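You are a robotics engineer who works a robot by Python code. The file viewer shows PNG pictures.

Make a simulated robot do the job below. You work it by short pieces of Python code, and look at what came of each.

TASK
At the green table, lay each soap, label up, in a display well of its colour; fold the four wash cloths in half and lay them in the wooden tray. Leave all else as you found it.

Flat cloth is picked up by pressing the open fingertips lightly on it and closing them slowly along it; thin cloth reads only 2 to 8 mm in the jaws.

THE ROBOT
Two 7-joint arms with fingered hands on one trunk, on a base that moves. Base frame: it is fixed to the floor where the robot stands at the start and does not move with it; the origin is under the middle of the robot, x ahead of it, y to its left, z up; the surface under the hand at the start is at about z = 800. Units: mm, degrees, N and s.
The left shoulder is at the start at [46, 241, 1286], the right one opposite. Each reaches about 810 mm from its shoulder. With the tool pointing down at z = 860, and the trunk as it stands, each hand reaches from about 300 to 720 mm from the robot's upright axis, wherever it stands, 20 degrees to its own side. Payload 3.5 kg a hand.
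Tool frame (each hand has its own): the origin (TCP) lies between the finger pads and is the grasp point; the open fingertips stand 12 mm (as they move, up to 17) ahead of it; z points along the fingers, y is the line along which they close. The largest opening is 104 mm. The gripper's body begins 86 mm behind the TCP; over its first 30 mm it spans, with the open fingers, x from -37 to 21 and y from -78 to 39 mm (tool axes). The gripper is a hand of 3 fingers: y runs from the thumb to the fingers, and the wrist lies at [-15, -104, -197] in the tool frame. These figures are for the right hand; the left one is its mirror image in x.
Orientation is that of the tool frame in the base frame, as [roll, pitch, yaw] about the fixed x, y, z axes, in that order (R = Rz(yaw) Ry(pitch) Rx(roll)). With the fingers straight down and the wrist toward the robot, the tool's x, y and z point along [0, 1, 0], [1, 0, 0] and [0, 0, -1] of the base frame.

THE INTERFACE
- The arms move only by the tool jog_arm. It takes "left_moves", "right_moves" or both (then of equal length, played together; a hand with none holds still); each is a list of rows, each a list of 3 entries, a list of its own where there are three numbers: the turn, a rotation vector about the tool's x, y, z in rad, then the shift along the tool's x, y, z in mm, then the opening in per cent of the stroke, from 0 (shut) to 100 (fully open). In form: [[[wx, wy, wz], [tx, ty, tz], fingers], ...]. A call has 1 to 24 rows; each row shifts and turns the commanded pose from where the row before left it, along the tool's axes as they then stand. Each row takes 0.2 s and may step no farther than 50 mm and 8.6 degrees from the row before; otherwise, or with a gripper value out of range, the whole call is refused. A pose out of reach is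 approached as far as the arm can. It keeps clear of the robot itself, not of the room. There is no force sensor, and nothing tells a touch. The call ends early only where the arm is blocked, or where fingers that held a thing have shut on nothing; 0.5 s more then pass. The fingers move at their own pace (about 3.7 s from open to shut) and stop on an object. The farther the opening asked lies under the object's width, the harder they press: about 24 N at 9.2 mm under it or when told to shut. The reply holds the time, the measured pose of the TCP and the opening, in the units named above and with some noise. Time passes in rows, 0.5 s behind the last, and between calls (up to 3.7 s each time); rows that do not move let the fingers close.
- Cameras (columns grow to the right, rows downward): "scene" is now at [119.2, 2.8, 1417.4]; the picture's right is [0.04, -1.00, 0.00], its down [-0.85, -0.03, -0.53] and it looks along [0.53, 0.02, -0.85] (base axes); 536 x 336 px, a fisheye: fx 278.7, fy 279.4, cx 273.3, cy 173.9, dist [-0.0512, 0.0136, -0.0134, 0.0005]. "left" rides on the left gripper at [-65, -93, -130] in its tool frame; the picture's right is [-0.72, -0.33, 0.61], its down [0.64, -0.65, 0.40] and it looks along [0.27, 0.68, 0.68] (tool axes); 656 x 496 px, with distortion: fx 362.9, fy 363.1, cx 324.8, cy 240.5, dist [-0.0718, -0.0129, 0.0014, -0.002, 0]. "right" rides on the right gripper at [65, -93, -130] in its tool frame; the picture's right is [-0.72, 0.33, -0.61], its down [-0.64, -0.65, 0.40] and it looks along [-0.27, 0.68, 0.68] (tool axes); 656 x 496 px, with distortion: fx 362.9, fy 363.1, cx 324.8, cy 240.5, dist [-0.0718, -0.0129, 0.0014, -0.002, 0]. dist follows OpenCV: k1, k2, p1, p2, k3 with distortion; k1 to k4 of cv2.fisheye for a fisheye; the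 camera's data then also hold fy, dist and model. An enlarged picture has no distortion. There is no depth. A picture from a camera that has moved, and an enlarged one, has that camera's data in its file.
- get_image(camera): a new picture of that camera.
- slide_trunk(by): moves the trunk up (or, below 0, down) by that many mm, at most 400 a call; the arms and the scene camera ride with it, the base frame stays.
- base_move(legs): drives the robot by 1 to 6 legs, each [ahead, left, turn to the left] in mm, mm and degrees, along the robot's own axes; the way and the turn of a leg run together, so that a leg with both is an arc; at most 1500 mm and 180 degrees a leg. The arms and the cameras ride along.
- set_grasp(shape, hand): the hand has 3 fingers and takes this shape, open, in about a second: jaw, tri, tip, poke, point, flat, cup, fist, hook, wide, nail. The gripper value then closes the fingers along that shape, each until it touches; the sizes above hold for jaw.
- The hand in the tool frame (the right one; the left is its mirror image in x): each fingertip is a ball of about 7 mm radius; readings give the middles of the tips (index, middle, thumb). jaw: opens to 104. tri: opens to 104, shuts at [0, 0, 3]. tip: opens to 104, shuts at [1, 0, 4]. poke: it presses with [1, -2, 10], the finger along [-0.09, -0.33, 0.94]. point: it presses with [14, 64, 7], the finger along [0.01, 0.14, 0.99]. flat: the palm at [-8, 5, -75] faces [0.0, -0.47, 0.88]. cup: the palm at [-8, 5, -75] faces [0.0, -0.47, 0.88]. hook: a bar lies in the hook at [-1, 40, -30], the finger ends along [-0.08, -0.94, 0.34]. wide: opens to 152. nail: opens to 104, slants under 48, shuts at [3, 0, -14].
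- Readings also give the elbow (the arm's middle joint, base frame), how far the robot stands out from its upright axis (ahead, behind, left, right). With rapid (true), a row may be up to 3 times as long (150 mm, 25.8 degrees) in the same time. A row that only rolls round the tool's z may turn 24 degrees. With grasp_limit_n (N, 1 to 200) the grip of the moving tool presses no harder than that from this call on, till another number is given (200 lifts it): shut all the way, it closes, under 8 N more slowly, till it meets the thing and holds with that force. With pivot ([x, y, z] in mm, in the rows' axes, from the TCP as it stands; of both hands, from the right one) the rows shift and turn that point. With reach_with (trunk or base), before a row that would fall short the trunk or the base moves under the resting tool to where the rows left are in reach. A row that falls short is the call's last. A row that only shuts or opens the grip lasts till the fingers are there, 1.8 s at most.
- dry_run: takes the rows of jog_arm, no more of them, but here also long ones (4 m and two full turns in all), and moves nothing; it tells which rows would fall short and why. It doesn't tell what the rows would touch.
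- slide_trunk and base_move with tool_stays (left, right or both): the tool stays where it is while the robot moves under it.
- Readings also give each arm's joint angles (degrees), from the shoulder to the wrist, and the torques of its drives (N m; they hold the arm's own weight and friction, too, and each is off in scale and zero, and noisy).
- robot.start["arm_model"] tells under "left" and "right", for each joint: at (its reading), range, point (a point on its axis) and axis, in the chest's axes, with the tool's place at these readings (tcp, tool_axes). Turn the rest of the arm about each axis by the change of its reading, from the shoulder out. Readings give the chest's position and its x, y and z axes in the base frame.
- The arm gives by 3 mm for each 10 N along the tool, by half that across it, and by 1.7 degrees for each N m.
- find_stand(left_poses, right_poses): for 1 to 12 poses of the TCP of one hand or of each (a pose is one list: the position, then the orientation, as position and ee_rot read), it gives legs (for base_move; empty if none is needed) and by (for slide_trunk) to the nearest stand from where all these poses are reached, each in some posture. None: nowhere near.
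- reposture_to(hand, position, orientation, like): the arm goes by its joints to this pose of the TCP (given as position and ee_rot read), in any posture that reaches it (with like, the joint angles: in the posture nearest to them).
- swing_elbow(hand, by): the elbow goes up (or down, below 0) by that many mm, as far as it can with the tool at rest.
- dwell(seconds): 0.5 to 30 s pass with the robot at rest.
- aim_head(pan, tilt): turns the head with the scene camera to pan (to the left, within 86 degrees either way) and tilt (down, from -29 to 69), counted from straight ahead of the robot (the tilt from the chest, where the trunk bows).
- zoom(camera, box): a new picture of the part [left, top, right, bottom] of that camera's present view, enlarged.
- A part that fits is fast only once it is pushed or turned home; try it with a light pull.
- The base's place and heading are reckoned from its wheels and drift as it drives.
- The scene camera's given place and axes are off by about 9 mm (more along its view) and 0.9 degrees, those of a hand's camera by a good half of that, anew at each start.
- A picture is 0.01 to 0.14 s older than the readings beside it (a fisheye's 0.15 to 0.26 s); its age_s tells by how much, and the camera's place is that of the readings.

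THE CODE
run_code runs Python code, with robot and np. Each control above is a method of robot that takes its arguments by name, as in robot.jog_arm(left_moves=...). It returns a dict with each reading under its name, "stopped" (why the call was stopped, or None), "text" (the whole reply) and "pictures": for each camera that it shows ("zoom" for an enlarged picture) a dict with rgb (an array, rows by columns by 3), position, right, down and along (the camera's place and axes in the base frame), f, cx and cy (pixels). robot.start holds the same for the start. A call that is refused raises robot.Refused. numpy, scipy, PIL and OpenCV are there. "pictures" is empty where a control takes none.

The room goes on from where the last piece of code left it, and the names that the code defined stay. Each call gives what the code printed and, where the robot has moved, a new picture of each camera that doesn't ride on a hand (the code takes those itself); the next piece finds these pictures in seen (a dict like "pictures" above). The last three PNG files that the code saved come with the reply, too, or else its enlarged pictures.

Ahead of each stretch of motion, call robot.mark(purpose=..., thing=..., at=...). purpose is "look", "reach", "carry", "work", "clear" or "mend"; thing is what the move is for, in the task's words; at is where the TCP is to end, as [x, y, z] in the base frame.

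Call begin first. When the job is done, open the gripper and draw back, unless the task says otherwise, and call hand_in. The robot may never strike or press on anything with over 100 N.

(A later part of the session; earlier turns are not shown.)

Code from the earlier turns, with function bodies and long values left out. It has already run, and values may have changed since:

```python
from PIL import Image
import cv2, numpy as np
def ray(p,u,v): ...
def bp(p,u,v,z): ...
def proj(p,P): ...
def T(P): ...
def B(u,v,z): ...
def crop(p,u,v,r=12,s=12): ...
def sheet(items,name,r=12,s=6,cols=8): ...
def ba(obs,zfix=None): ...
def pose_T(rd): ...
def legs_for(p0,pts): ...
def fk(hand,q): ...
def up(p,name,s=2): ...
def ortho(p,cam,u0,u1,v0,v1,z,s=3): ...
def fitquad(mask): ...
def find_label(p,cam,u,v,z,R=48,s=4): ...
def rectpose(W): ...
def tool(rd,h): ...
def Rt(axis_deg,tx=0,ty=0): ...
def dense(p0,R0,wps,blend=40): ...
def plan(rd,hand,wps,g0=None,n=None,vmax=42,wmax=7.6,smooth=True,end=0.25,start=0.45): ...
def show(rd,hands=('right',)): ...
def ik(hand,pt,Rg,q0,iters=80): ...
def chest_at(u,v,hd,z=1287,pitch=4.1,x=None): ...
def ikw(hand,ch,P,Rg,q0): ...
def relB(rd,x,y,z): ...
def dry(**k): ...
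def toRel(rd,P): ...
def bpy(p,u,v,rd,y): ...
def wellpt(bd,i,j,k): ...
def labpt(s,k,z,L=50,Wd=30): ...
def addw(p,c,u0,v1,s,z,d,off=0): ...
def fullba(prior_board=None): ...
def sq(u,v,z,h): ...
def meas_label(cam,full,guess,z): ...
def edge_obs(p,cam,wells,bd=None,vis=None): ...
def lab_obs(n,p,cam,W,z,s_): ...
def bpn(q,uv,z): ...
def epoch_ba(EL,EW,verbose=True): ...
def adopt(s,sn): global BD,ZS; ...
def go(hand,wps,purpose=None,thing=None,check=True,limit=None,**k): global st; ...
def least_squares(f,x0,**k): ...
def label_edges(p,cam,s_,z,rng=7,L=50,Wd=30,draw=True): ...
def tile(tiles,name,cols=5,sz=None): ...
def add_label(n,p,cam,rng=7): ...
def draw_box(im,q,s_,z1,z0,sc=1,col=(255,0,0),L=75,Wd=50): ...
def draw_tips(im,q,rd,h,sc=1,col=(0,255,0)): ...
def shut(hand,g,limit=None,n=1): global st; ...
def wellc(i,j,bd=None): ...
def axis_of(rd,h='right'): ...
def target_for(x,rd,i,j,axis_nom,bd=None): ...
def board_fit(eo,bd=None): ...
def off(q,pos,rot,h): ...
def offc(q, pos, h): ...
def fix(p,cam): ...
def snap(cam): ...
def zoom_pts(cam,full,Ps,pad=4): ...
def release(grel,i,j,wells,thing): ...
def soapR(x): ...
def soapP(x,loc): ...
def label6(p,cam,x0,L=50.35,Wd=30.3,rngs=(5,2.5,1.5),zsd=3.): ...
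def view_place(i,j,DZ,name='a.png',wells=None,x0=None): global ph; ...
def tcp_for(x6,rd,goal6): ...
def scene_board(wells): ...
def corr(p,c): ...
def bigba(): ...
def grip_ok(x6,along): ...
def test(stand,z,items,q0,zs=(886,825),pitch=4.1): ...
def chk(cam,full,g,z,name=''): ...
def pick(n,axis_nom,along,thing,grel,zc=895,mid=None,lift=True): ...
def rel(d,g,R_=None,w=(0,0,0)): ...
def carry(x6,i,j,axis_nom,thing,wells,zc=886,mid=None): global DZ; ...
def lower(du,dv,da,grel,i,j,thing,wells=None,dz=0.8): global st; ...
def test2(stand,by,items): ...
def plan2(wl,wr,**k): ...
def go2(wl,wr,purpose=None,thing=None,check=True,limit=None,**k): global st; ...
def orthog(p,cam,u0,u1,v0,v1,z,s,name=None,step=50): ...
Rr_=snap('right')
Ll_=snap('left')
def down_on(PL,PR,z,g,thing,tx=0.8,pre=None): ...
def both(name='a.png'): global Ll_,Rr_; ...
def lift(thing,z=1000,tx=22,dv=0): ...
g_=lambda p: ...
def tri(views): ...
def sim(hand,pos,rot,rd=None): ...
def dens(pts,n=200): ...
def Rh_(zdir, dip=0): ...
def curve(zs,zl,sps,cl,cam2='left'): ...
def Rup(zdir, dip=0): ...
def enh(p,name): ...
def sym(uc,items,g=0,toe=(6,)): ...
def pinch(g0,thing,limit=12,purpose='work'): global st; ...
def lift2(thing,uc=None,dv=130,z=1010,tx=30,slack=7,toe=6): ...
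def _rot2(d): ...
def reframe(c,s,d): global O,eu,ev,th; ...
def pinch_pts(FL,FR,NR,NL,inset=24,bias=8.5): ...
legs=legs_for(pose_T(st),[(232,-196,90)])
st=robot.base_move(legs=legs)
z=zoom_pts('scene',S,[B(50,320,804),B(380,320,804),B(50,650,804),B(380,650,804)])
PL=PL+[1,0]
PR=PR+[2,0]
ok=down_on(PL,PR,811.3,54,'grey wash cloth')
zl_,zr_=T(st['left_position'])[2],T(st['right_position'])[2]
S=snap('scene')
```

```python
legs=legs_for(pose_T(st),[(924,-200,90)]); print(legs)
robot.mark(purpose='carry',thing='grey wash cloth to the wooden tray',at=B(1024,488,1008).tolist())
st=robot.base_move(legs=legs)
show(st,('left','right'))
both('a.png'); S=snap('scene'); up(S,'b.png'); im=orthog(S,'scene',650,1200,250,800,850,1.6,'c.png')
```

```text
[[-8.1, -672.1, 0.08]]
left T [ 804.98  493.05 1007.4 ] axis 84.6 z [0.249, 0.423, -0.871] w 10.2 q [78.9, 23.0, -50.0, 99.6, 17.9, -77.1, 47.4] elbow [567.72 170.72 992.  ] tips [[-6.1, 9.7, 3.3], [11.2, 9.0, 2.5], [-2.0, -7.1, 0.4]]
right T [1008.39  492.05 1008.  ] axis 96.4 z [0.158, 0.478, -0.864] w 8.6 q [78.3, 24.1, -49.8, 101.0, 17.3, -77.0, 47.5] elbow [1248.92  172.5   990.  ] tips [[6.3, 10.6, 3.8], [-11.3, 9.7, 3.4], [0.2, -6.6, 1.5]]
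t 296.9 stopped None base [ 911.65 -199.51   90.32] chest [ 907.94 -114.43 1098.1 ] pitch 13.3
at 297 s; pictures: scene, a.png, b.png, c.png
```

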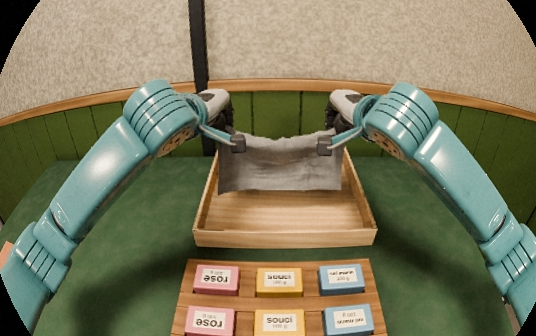

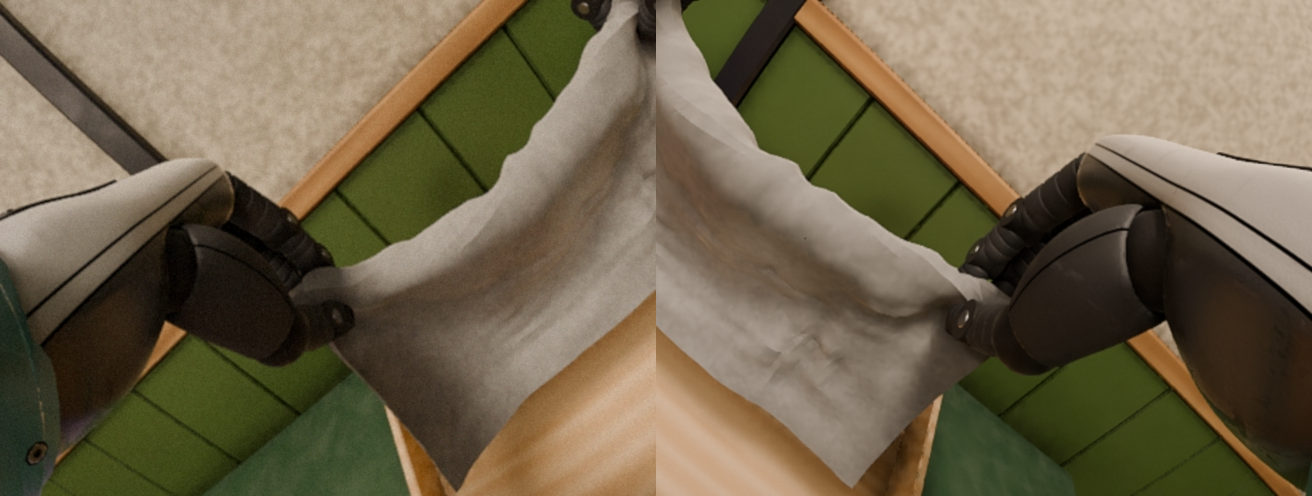

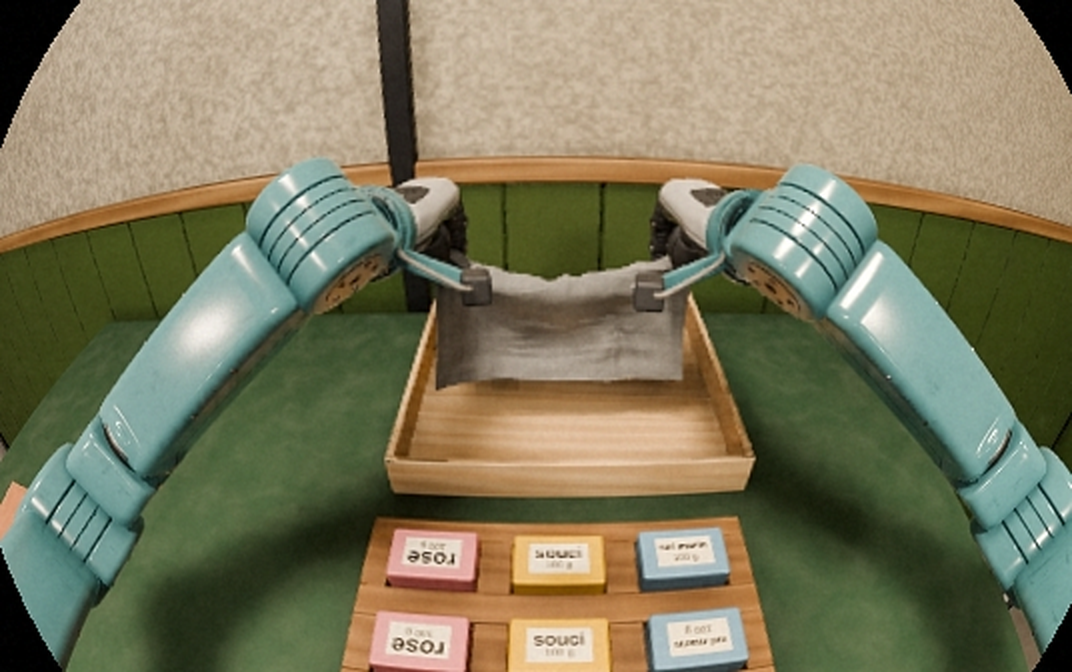

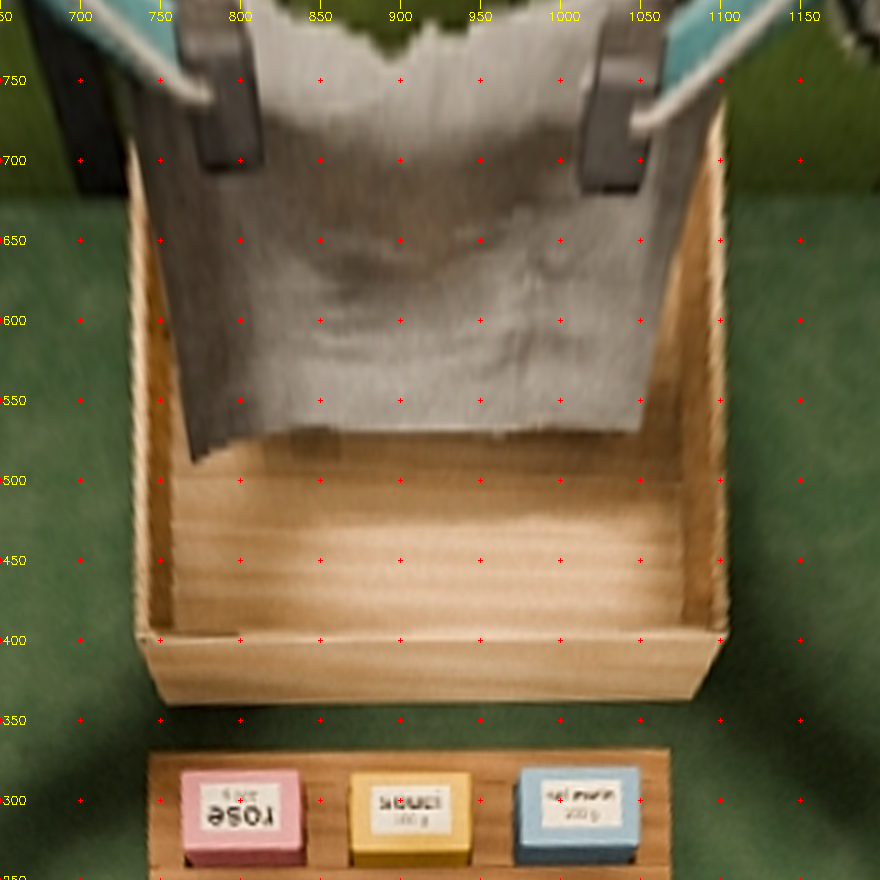

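```python
print(tri([(S,'scene',436/2,390/2),(Ll_,'left',458,494)]),tri([(S,'scene',682/2,381/2),(Rr_,'right',852-656,488)]))
DV=8
items=[(520+DV,990,30,102.5,6,0,22),(544+DV,950,32,103,6,0,18),(534+DV,920,32,103,6,0,14),(499+DV,887,29,103.5,5,0,17),(471+DV,869,26,103.5,4,0,15),(453+DV,863,24,104,3,0,11)]
wl,wr=sym(918,items)
a,b=plan2(wl,wr); print(len(a[0]),dry(left_moves=a[0][:24],right_moves=b[0][:24]))
print(np.hstack([np.array([T(p) for p in b[1]]).round(),sim('right',b[1],b[2])[0]]))
z=zoom_pts('scene',S,[B(740,480,850),B(1100,480,850),B(740,480,1050),B(1100,480,1050)]); Image.fromarray(z['rgb']).save('b.png')
```

```text
(array([785.17, 458.74, 892.44]), [0.0, 0.0]) (array([1036.05,  482.97,  885.77]), [0.3, 0.3])
16 every row is in reach
[[1012.  502. 1005.    0. 1249.  173.  990. 1047.  316. 1123.]
 [1018.  517.  998.    0. 1248.  174.  990. 1053.  331. 1116.]
 [1021.  531.  987.    0. 1245.  174.  988. 1055.  345. 1105.]
 [1021.  543.  972.    0. 1241.  173.  982. 1056.  355. 1088.]
 [1021.  551.  956.    0. 1238.  171.  975. 1056.  362. 1069.]
 [1021.  551.  942.    0. 1239.  167.  968. 1056.  361. 1054.]
 [1021.  547.  930.    0. 1241.  162.  960. 1056.  357. 1042.]
 [1021.  541.  918.    0. 1244.  158.  953. 1056.  351. 1030.]
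 [1021.  530.  906.    0. 1247.  152.  946. 1055.  342. 1022.]
 [1021.  517.  894.    0. 1251.  146.  939. 1054.  331. 1014.]
 [1022.  504.  885.    0. 1255.  141.  934. 1052.  320. 1008.]
 [1021.  492.  876.    0. 1258.  136.  929. 1051.  310. 1003.]
 [1021.  480.  869.    0. 1260.  132.  925. 1049.  301. 1001.]
 [1022.  469.  865.    0. 1262.  130.  923. 1047.  293. 1000.]
 [1022.  463.  863.    0. 1263.  128.  921. 1047.  289. 1000.]
 [1022.  461.  863.    0. 1263.  128.  921. 1046.  287. 1001.]]
at 297 s; pictures: scene, b.png
```

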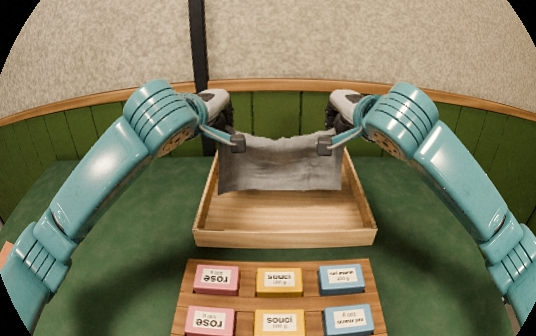

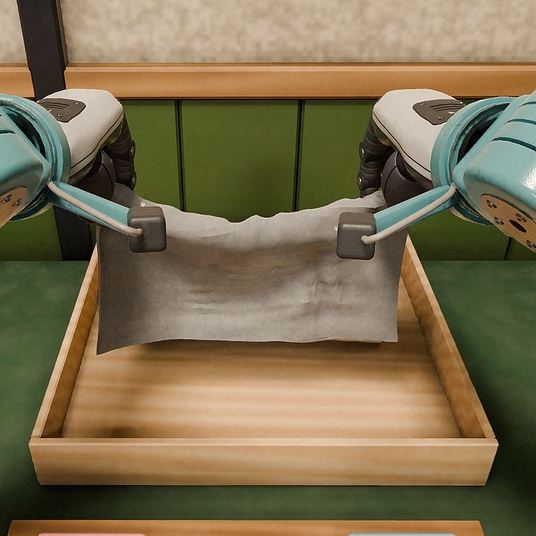

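```python
items=[(530,992,37,103.5,6,0,22),(560,962,43,105,6,0,18)]
wl,wr=sym(918,items)
go2(wl,wr,'carry','grey wash cloth into the wooden tray')
show(st,('left','right'))
both('a.png'); S=snap('scene'); up(S,'b.png')
z=zoom_pts('scene',S,[B(740,480,850),B(1100,480,850),B(740,560,1000),B(1100,560,1000)]); Image.fromarray(z['rgb']).save('c.png')
```

```text
7 rows; errL [-0.08 -0.25  0.2 ] errR [-0.59  0.57  0.1 ]
left T [813.03 559.74 962.2 ] axis 84.0 z [0.344, 0.586, -0.734] w 10.2 q [71.5, 19.1, -52.0, 85.6, -2.7, -52.6, 54.4] elbow [588.81 160.53 954.  ] tips [[-6.0, 10.9, 3.1], [10.9, 9.5, 3.2], [-2.0, -7.1, 0.4]]
right T [1022.23  560.28  962.1 ] axis 96.0 z [0.213, 0.648, -0.731] w 9.0 q [70.0, 22.6, -50.1, 87.8, -1.3, -51.6, 53.2] elbow [1241.63  157.11  951.  ] tips [[6.3, 10.6, 3.8], [-10.2, 10.9, 2.7], [0.4, -6.1, 0.5]]
t 298.9 stopped None base [ 911.96 -199.48   90.42] chest [ 907.9  -114.34 1098.1 ] pitch 13.3
at 299 s; pictures: scene, a.png, b.png, c.png
```

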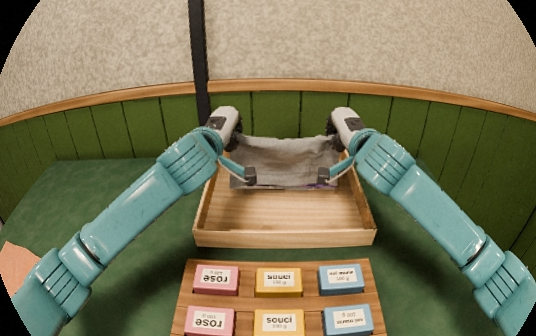

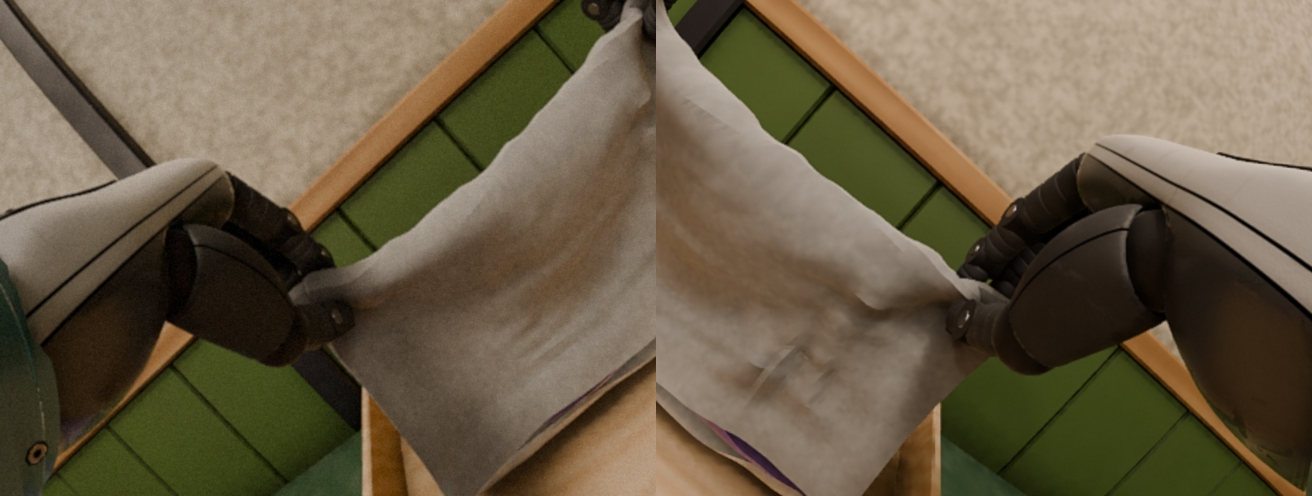

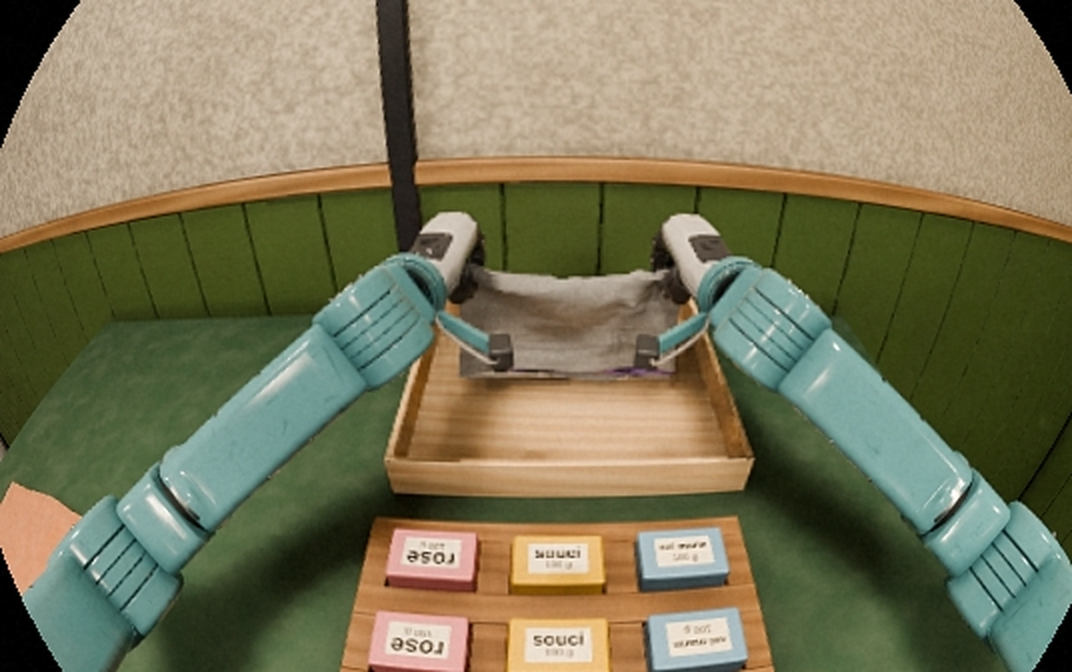

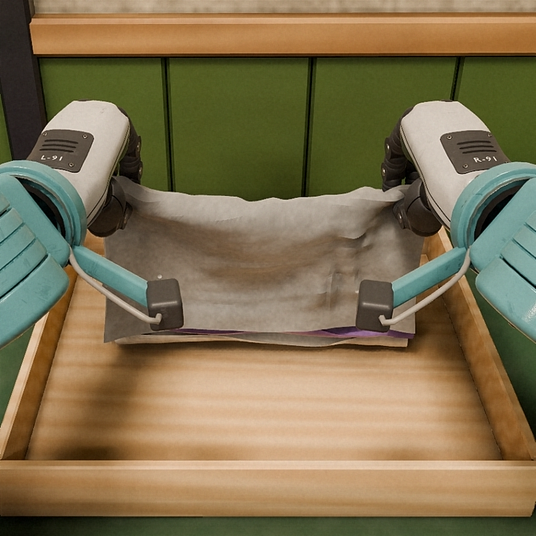

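```python
q=corr(z,'scene')
print(T(bp(q,104,341,848)),T(bp(q,415,335,842)),T(bp(q,260,331,838)),T(bp(q,407,347,816)),T(bp(q,320,347,816)),T(bp(q,118,344,816)))
print(tri([(z,'scene',104,341),(Ll_,'left',466,503)]))
```

```text
[793.98 534.95 848.  ] [1045.73  552.33  842.  ] [919.3  561.87 838.  ] [1045.29  568.96  816.  ] [971.07 568.37 816.  ] [797.85 571.11 816.  ]
(array([785.87, 574.78, 815.05]), [1.2, 1.2])
at 299 s; pictures: none, as the robot has not moved
```

```python
items=[(582,942,43,105,6,0,14),(578,926,43,105,6,0,10),(550,917,41,105,6,0,15),(520,903,37,105,5,0,17),(492,882,31,105,5,0,17),(471,868,27,105,4,0,15),(461,863,25,105,3,0,10)]
wl,wr=sym(918,items)
go2(wl,wr,'carry','grey wash cloth into the wooden tray')
show(st,('left','right'))
both('a.png'); S=snap('scene')
z=zoom_pts('scene',S,[B(740,400,850),B(1100,400,850),B(740,730,850),B(1100,730,850)]); Image.fromarray(z['rgb']).save('b.png'); im=orthog(z,'scene',730,1110,380,760,818,2.4,'c.png')
```

```text
15 rows; errL [-0.15  0.7  -0.4 ] errR [ 0.64 -0.79 -0.1 ]
left T [812.58 461.57 862.6 ] axis 86.8 z [0.197, 0.376, -0.906] w 9.0 q [62.2, 23.2, -54.7, 101.7, 3.8, -72.8, 55.2] elbow [568.86 129.51 917.  ] tips [[-6.1, 9.4, 2.2], [11.2, 9.2, 3.7], [-1.1, -8.1, 0.9]]
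right T [1023.91  460.55  862.9 ] axis 93.0 z [0.153, 0.394, -0.906] w 8.6 q [60.6, 27.2, -52.5, 104.4, 5.5, -72.0, 54.4] elbow [1264.13  124.5   917.  ] tips [[6.1, 10.5, 4.1], [-11.5, 9.9, 3.5], [0.4, -6.7, 1.2]]
t 302.8 stopped None base [ 911.96 -199.48   90.42] chest [ 907.9  -114.34 1097.8 ] pitch 13.3
at 303 s; pictures: scene, a.png, b.png, c.png
```

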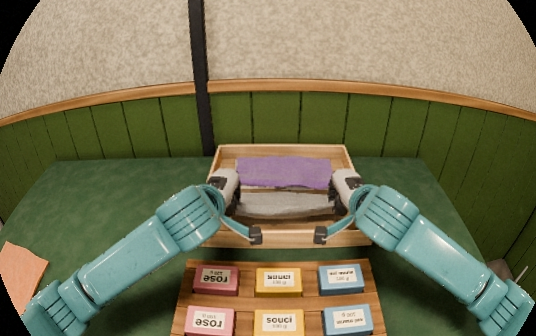

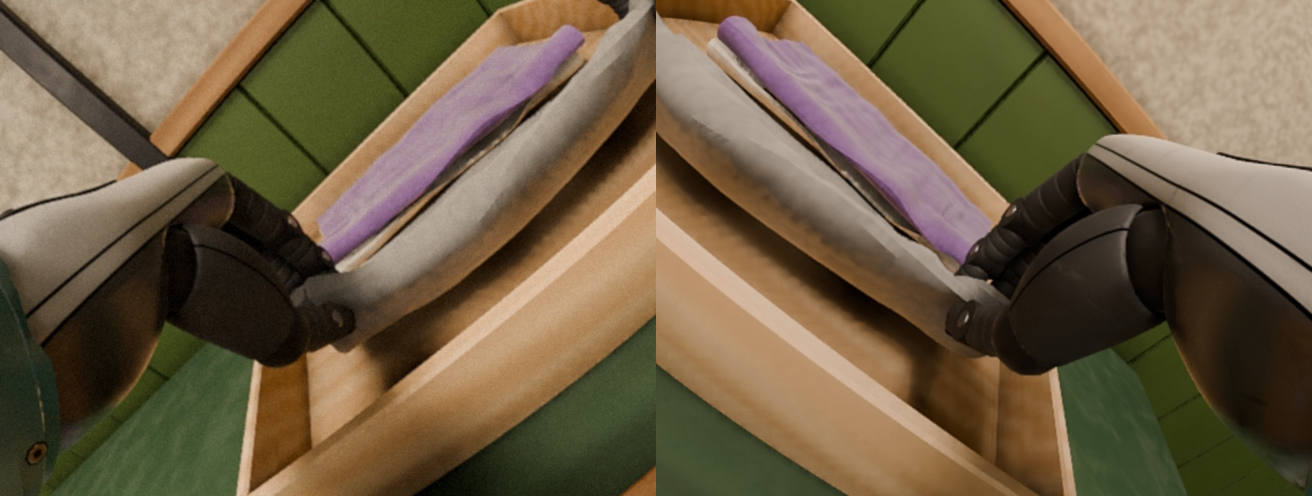

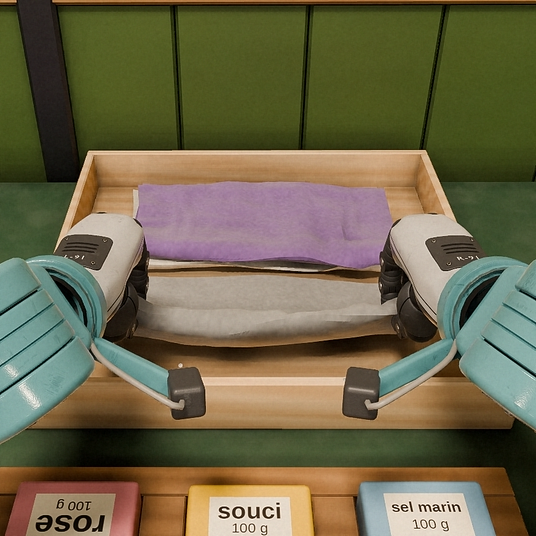

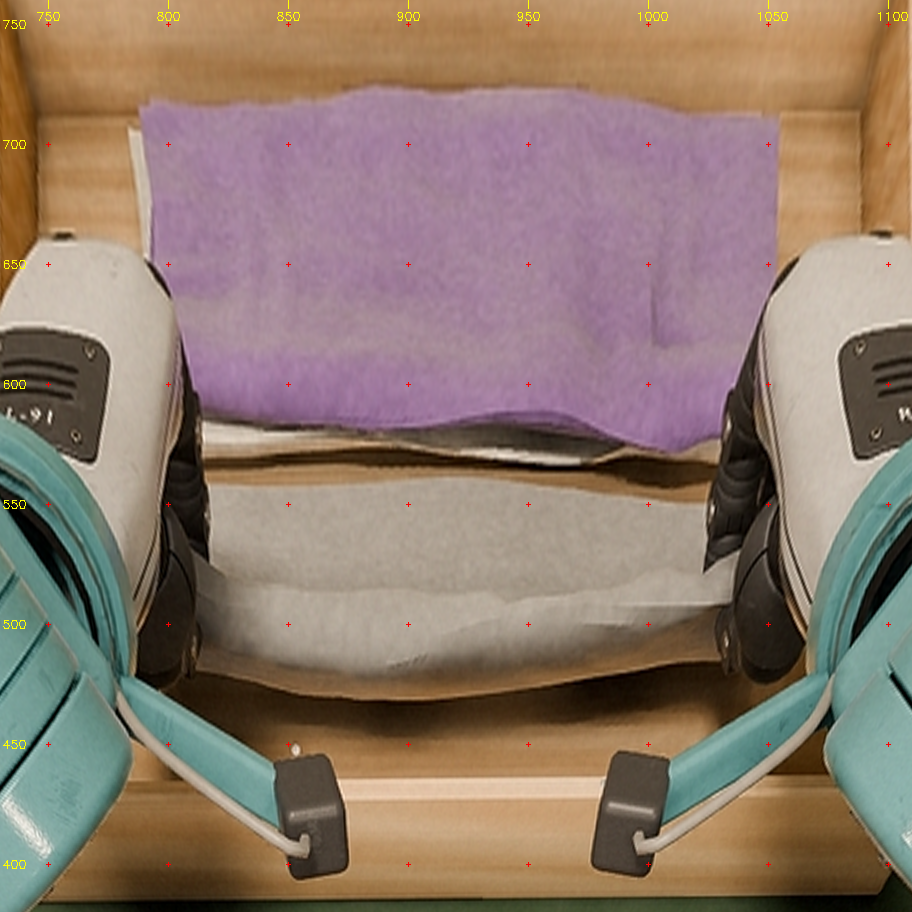

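```python
items=[(457,858,24,105,3,0,6),(456,864,21,105,3,32,2.2),(444,872,15,105,3,40,9),(430,900,7,106,2,54,18),(420,935,0.8,107,1,54,22)]
wl,wr=sym(918,items)
a,b=plan2(wl,wr,start=1); print(np.array([T(p) for p in b[1]]).round().tolist(),[r[2] for r in b[0]])
go2(wl,wr,'clear','grey wash cloth',start=1)
show(st,('left','right'))
both('a.png'); S=snap('scene')
z=zoom_pts('scene',S,[B(740,400,850),B(1100,400,850),B(740,730,850),B(1100,730,850)]); Image.fromarray(z['rgb']).save('b.png'); im=orthog(z,'scene',730,1110,380,760,820,2.4,'c.png')
```

```text
[[1023.0, 457.0, 858.0], [1023.0, 457.0, 859.0], [1023.0, 456.0, 861.0], [1023.0, 456.0, 865.0], [1023.0, 448.0, 869.0], [1023.0, 440.0, 878.0], [1024.0, 431.0, 896.0], [1024.0, 425.0, 916.0], [1025.0, 421.0, 929.0], [1025.0, 420.0, 935.0]] [0.0, 32.0, 32.0, 40.0, 40.0, 54.0, 54.0, 54.0, 54.0, 54.0]
10 rows; errL [0.82 0.   0.1 ] errR [-1.03  0.07  0.4 ]
left T [811.75 420.34 935.1 ] axis 88.9 z [0.01, 0.017, -1.0] w 53.8 q [76.9, 16.2, -45.9, 96.5, 30.3, -101.7, 46.2] elbow [601.48 176.17 979.  ] tips [[-5.8, 36.0, 4.6], [10.8, 34.9, 4.7], [0.5, -36.0, 3.1]]
right T [1024.03  419.64  935.4 ] axis 90.8 z [0.006, 0.013, -1.0] w 54.4 q [76.8, 20.6, -45.6, 98.7, 33.1, -101.5, 46.6] elbow [1233.36  175.33  982.  ] tips [[5.9, 35.1, 2.9], [-10.3, 34.9, 3.7], [0.3, -36.6, 2.7]]
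t 305.2 stopped None base [ 911.96 -199.48   90.42] chest [ 907.9  -114.34 1097.7 ] pitch 13.3
at 305 s; pictures: scene, a.png, b.png, c.png
```

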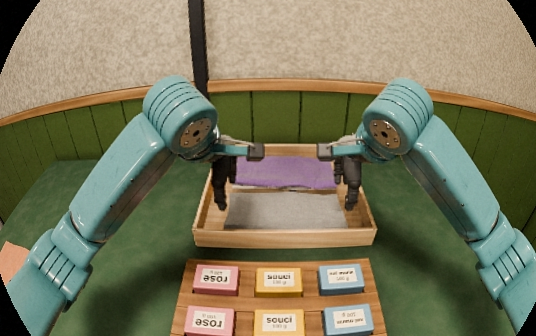

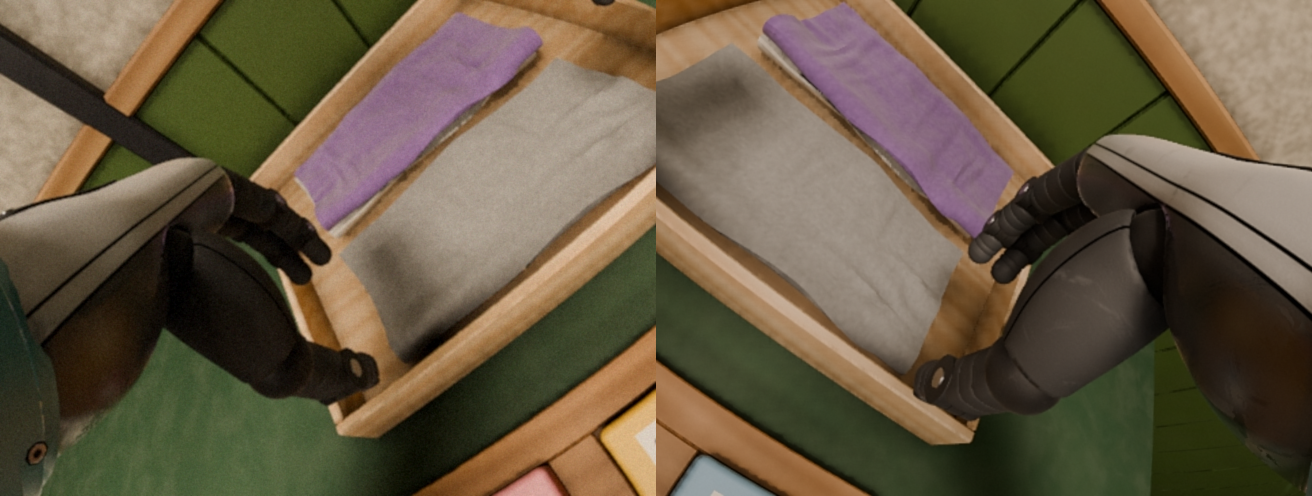

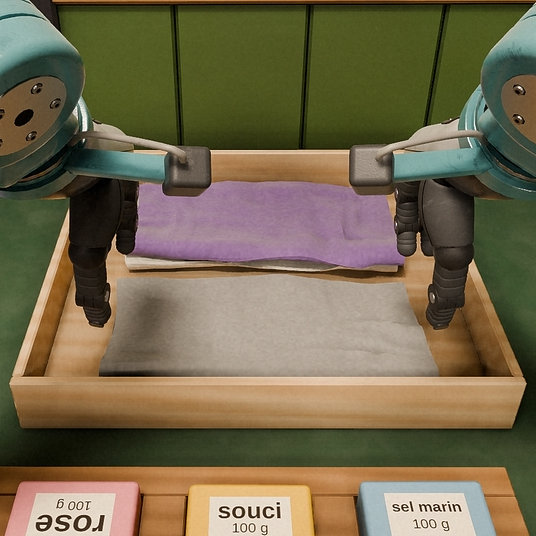

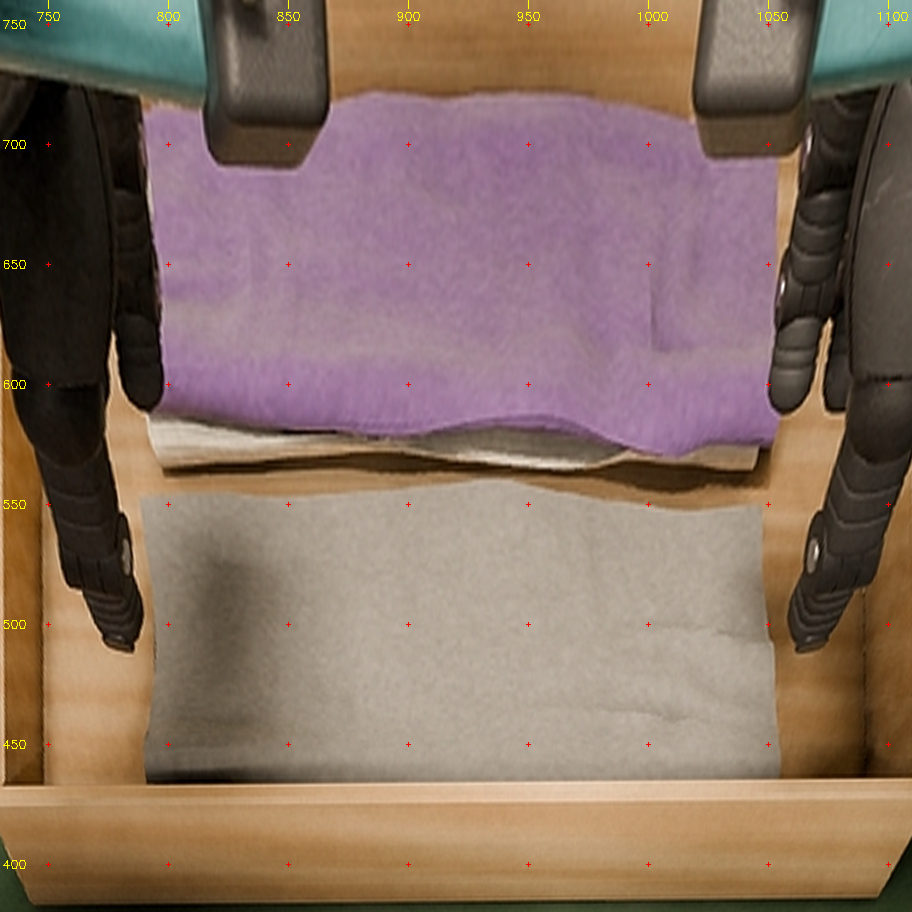

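```python
zl=zoom_pts('left',Ll_,[B(780,410,810),B(780,570,830),B(860,410,810),B(860,570,830)])
zr=zoom_pts('right',Rr_,[B(980,410,810),B(980,570,830),B(1070,410,810),B(1070,570,830)])
Image.fromarray(np.hstack([zl['rgb'],zr['rgb']])).save('a.png')
i1=orthog(Ll_,'left',730,1110,380,600,818,1.7); i2=orthog(Rr_,'right',730,1110,380,600,818,1.7); Image.fromarray(np.hstack([i1,i2])).save('b.png')
print(tri([(Ll_,'left',340,254),(Rr_,'right',729-656,43)]),tri([(Ll_,'left',556,58),(Rr_,'right',963-656,251)]))
```

```text
(array([791.1 , 544.58, 826.28]), [0.2, 0.2]) (array([1046.47,  550.41,  819.66]), [0.2, 0.2])
at 305 s; pictures: a.png, b.png
```

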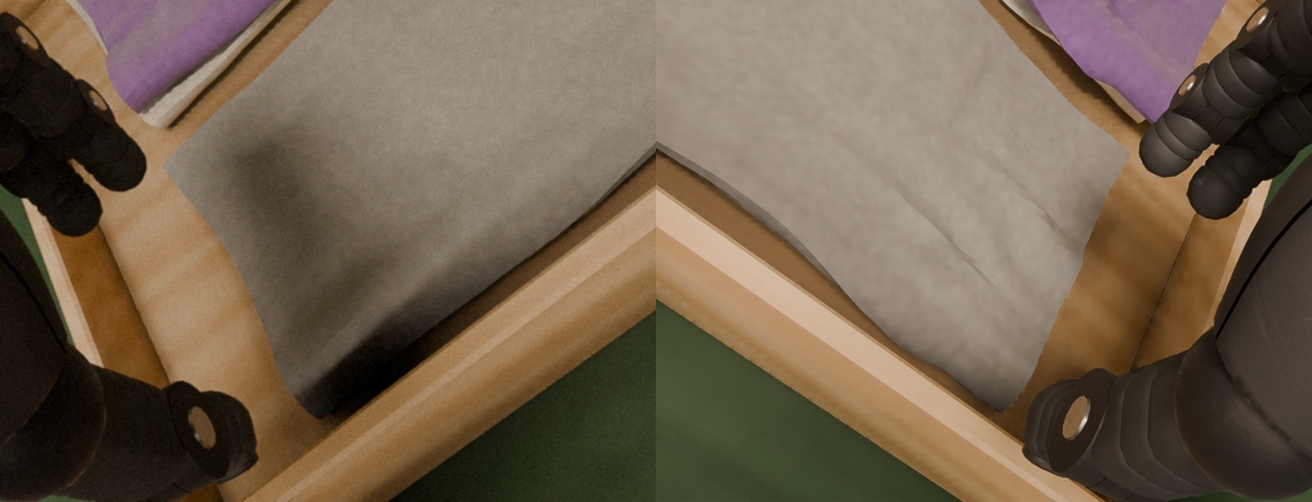

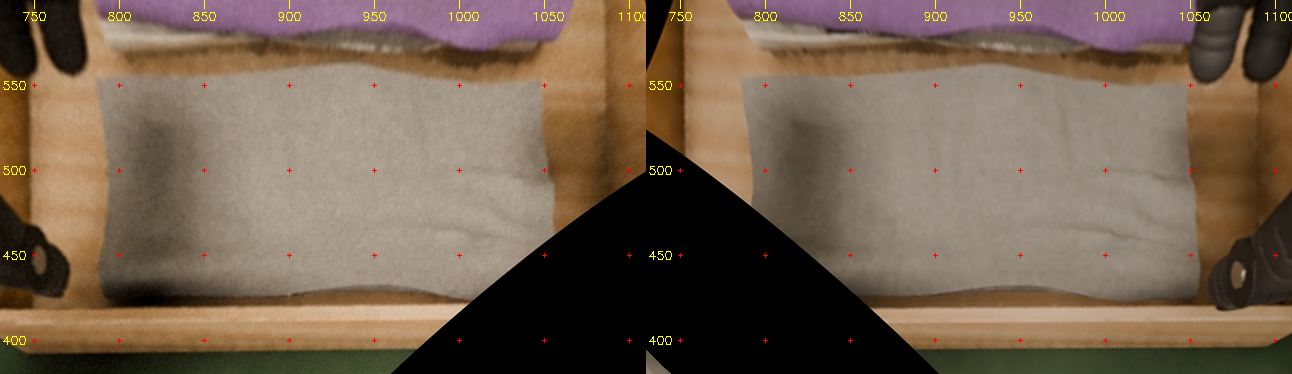

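```python
box=[B(775,490,810),B(775,565,835),B(840,490,810),B(840,565,835)]
zl=zoom_pts('left',Ll_,box); zr=zoom_pts('right',Rr_,box); zs=zoom_pts('scene',S,box)
Image.fromarray(np.hstack([zl['rgb'],zr['rgb']])).save('a.png'); Image.fromarray(zs['rgb']).save('b.png')
print(zl['rgb'].shape,zs['rgb'].shape)
```

```text
(502, 656, 3) (536, 536, 3)
at 305 s; pictures: a.png, b.png
```

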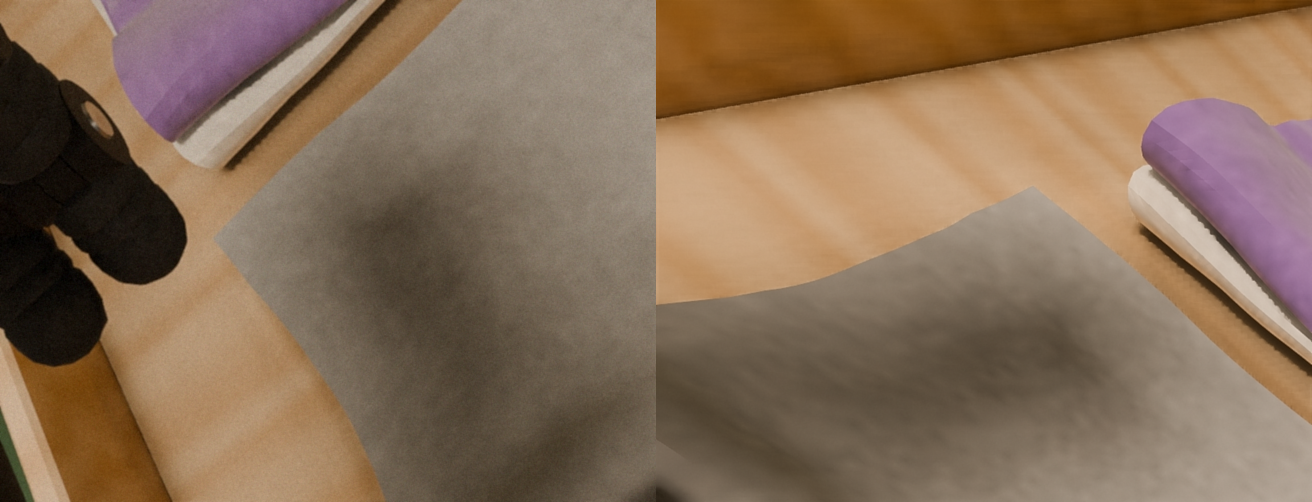

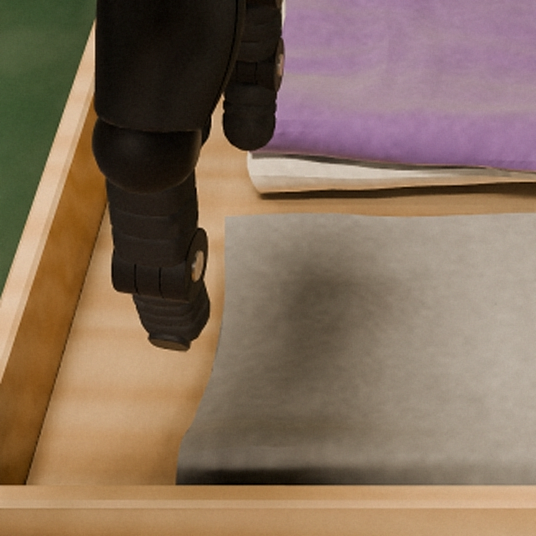

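```python
print(tri([(zl,'left',215,239),(zr,'right',1033-656,186)]),tri([(zl,'left',215,239),(zr,'right',1033-656,186),(zs,'scene',225,215)]))
box=[B(1000,490,810),B(1000,565,835),B(1065,490,810),B(1065,565,835)]
zl2=zoom_pts('left',Ll_,box); zr2=zoom_pts('right',Rr_,box)
Image.fromarray(np.hstack([zl2['rgb'],zr2['rgb']])).save('a.png')
# edge heights along the left side from the two hand cameras
eL=np.array([(215,239),(240,275),(270,313),(300,352),(330,394),(355,438),(372,470),(384,500)],float)
eR=np.array([(1033,186),(1000,199),(970,213),(940,232),(900,248),(860,264),(820,280),(780,290),(720,299),(660,304)],float)-[656,0]
ql,qr=corr(zl,'left'),corr(zr,'right')
from scipy.interpolate import interp1d
t=np.linspace(0,len(eR)-1,300); dense=interp1d(np.arange(len(eR)),eR,axis=0)(t)
for u,v in eL:
    best=min(((tri([(zl,'left',u,v),(zr,'right',*d)]),) for d in dense),key=lambda x:x[0][1][0]) ; print(best)
```

```text
(array([786.85, 552.33, 818.86]), [0.8, 0.8]) (array([788.34, 550.12, 821.7 ]), [1.3, 0.6, 0.7])
((array([787.42, 550.26, 819.89]), [0.0, 0.0]),)
((array([788.18, 537.51, 818.81]), [0.0, 0.0]),)
((array([789.1 , 525.43, 816.04]), [0.0, 0.0]),)
((array([791.12, 510.75, 817.02]), [0.0, 0.0]),)
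((array([792.3 , 497.31, 816.86]), [0.0, 0.0]),)
((array([792.54, 484.42, 817.52]), [0.0, 0.0]),)
((array([793.35, 474.02, 820.46]), [0.0, 0.0]),)
((array([792.99, 466.16, 822.12]), [0.1, 0.1]),)
at 305 s; pictures: a.png
```

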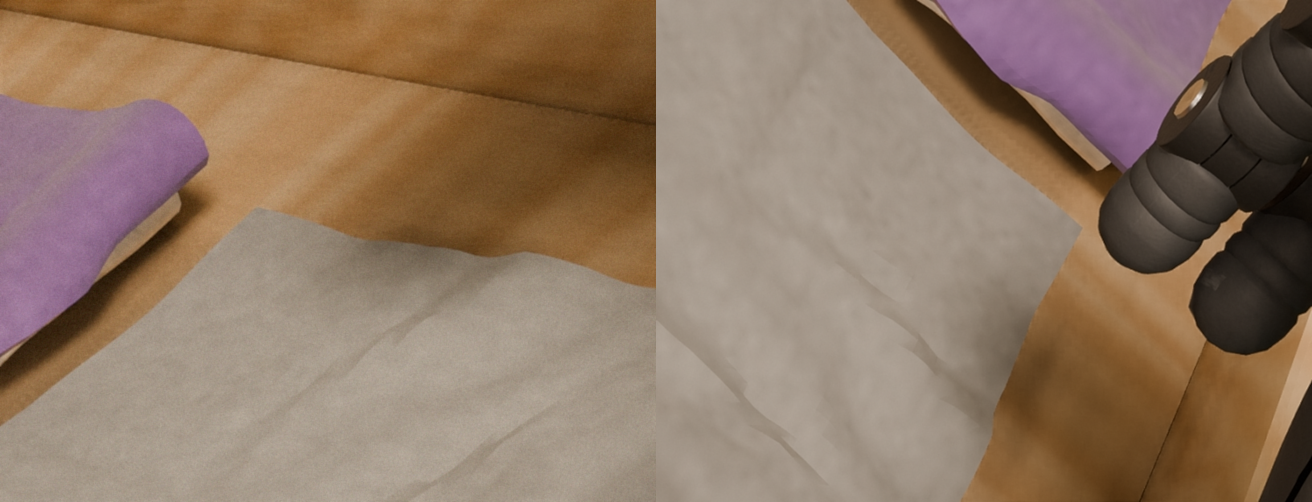

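```python
legs=legs_for(pose_T(st),[(214,-432,88)]); print(legs)
robot.mark(purpose='reach',thing='orange wash cloth',at=B(340,183,935).tolist())
st=robot.base_move(legs=legs)
show(st,('left','right'))
both('a.png'); S=snap('scene'); up(S,'b.png')
z=zoom_pts('scene',S,[B(50,10,804),B(390,10,804),B(50,340,804),B(390,340,804)]); im=orthog(z,'scene',40,410,-10,360,804,2.5,'c.png')
```

```text
[[-242.1, 694.7, -2.42]]
left T [144.84 194.53 935.3 ] axis 86.7 z [0.011, 0.018, -1.0] w 53.8 q [76.8, 16.3, -45.9, 96.6, 30.3, -101.7, 46.2] elbow [-74.35 -40.63 979.  ] tips [[-5.8, 36.0, 4.6], [10.8, 34.9, 4.7], [0.5, -36.0, 3.1]]
right T [357.69 186.28 935.4 ] axis 88.6 z [0.007, 0.014, -1.0] w 54.4 q [76.8, 20.7, -45.7, 98.7, 33.1, -101.5, 46.6] elbow [557.93 -66.55 982.  ] tips [[5.9, 35.1, 2.9], [-10.3, 34.9, 3.7], [0.3, -36.6, 2.7]]
t 309.5 stopped None base [ 217.55 -427.13   88.32] chest [ 221.28 -343.18 1097.7 ] pitch 13.3
at 309 s; pictures: scene, a.png, b.png, c.png
```

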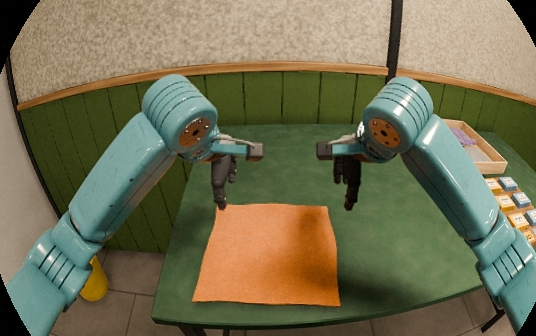

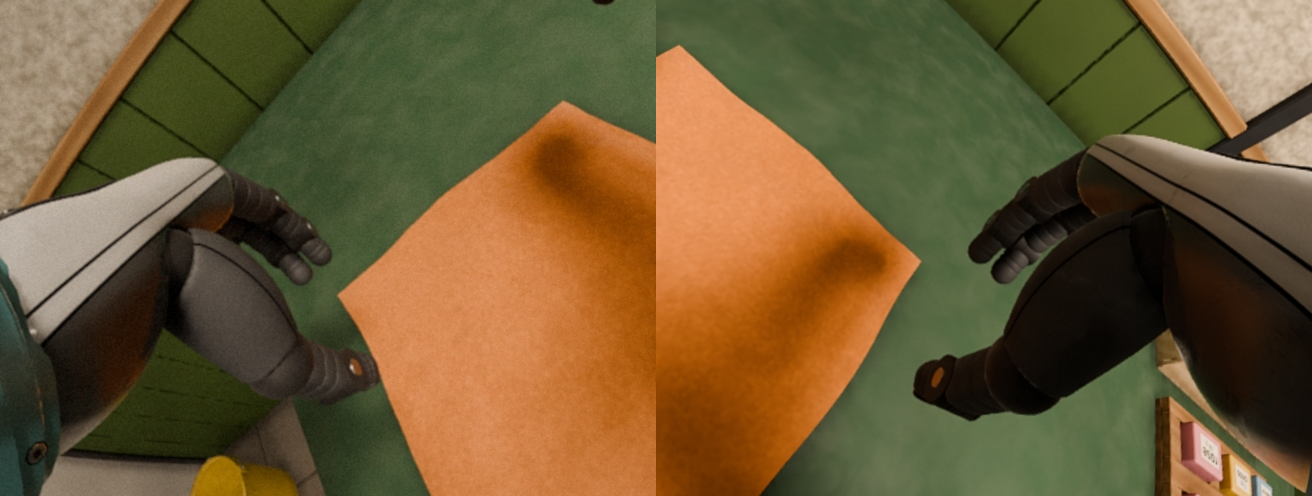

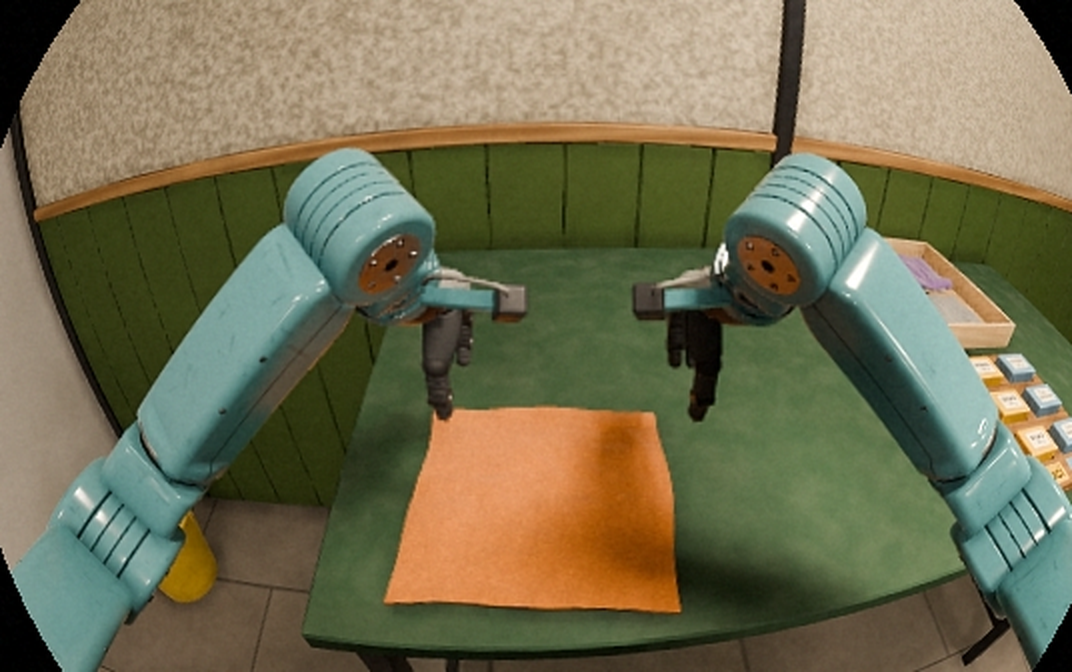

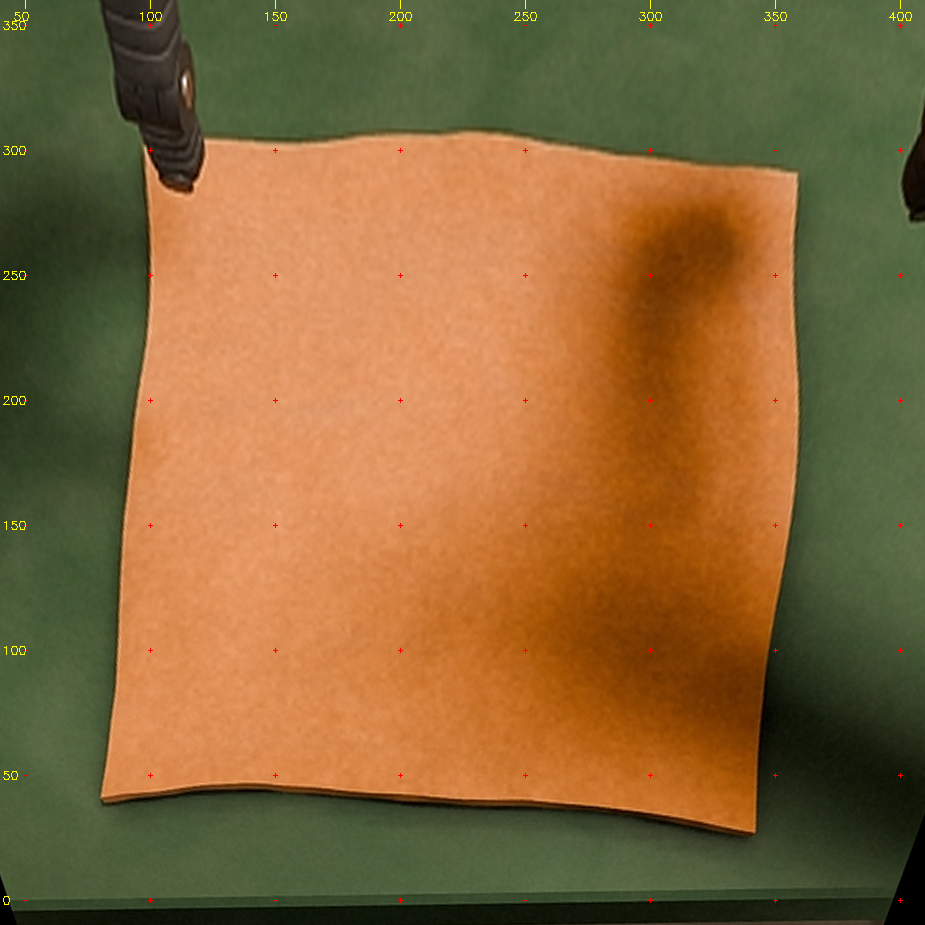

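```python
print(T(bp(corr(Ll_,'left'),338,295,804.5)),T(bp(corr(Rr_,'right'),679-656,45,804.5)),T(bp(corr(Ll_,'left'),563,101,804.5)),T(bp(corr(Rr_,'right'),921-656,261,804.5)))
PL,PR=pinch_pts((97,305),(359,291),(342,28),(81,41),inset=24,bias=8); PL=PL+[1,0]; PR=PR+[2,0]; print(PL,PR,np.linalg.norm(PR-PL))
ok=down_on(PL,PR,811.3,54,'orange wash cloth')
show(st,('left','right'))
zl_,zr_=T(st['left_position'])[2],T(st['right_position'])[2]
if ok and min(zl_,zr_)>813.2: pinch(54,'orange wash cloth')
both('a.png'); S=snap('scene'); up(S,'b.png'); im=orthog(S,'scene',40,410,-10,360,804,2.2,'c.png')
```

```text
[ 98.13 302.61 804.5 ] [ 97.55 303.49 804.5 ] [359.5  289.23 804.5 ] [359.57 288.96 804.5 ]
[114.38 179.75] [328.94 168.73] 214.84691475049672
8 rows; errL [-0.35  0.16  2.8 ] errR [-0.37 -0.3   3.1 ]
left T [113.99 179.75 814.1 ] axis 87.3 z [0.009, 0.013, -1.0] w 55.0 q [60.7, 23.6, -48.4, 100.8, 23.2, -88.8, 47.8] elbow [-112.02  -90.68  914.  ] tips [[-6.3, 35.7, 3.6], [10.8, 34.9, 4.7], [0.5, -36.0, 3.1]]
right T [328.73 168.3  814.4 ] axis 87.2 z [0.007, 0.014, -1.0] w 55.7 q [63.2, 19.6, -52.8, 99.3, 21.0, -91.4, 53.4] elbow [548.65 -99.32 918.  ] tips [[5.9, 35.1, 2.9], [-10.3, 34.9, 3.7], [0.3, -36.6, 2.7]]
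t 311.5 stopped None base [ 217.28 -427.25   88.32] chest [ 221.16 -344.11 1097.9 ] pitch 13.3
left T [114.16 180.59 813.3 ] axis 87.3 z [0.011, 0.014, -1.0] w 14.4 q [60.7, 23.6, -48.4, 100.8, 23.0, -88.6, 47.8] elbow [-112.02  -90.68  914.  ] tips [[-6.2, 12.5, 3.5], [11.2, 13.0, 2.8], [-2.0, -8.4, 0.7]]
right T [328.16 168.59 813.  ] axis 87.2 z [0.008, 0.016, -1.0] w 13.4 q [63.1, 19.6, -52.9, 99.3, 20.8, -91.2, 53.5] elbow [ 549.06 -100.23  918.  ] tips [[5.5, 9.9, 1.6], [-10.9, 11.5, 2.7], [1.0, -8.0, 1.4]]
t 315.0 stopped None base [ 217.28 -427.25   88.32] chest [ 221.09 -343.48 1097.8 ] pitch 13.3
at 315 s; pictures: scene, a.png, b.png, c.png
```

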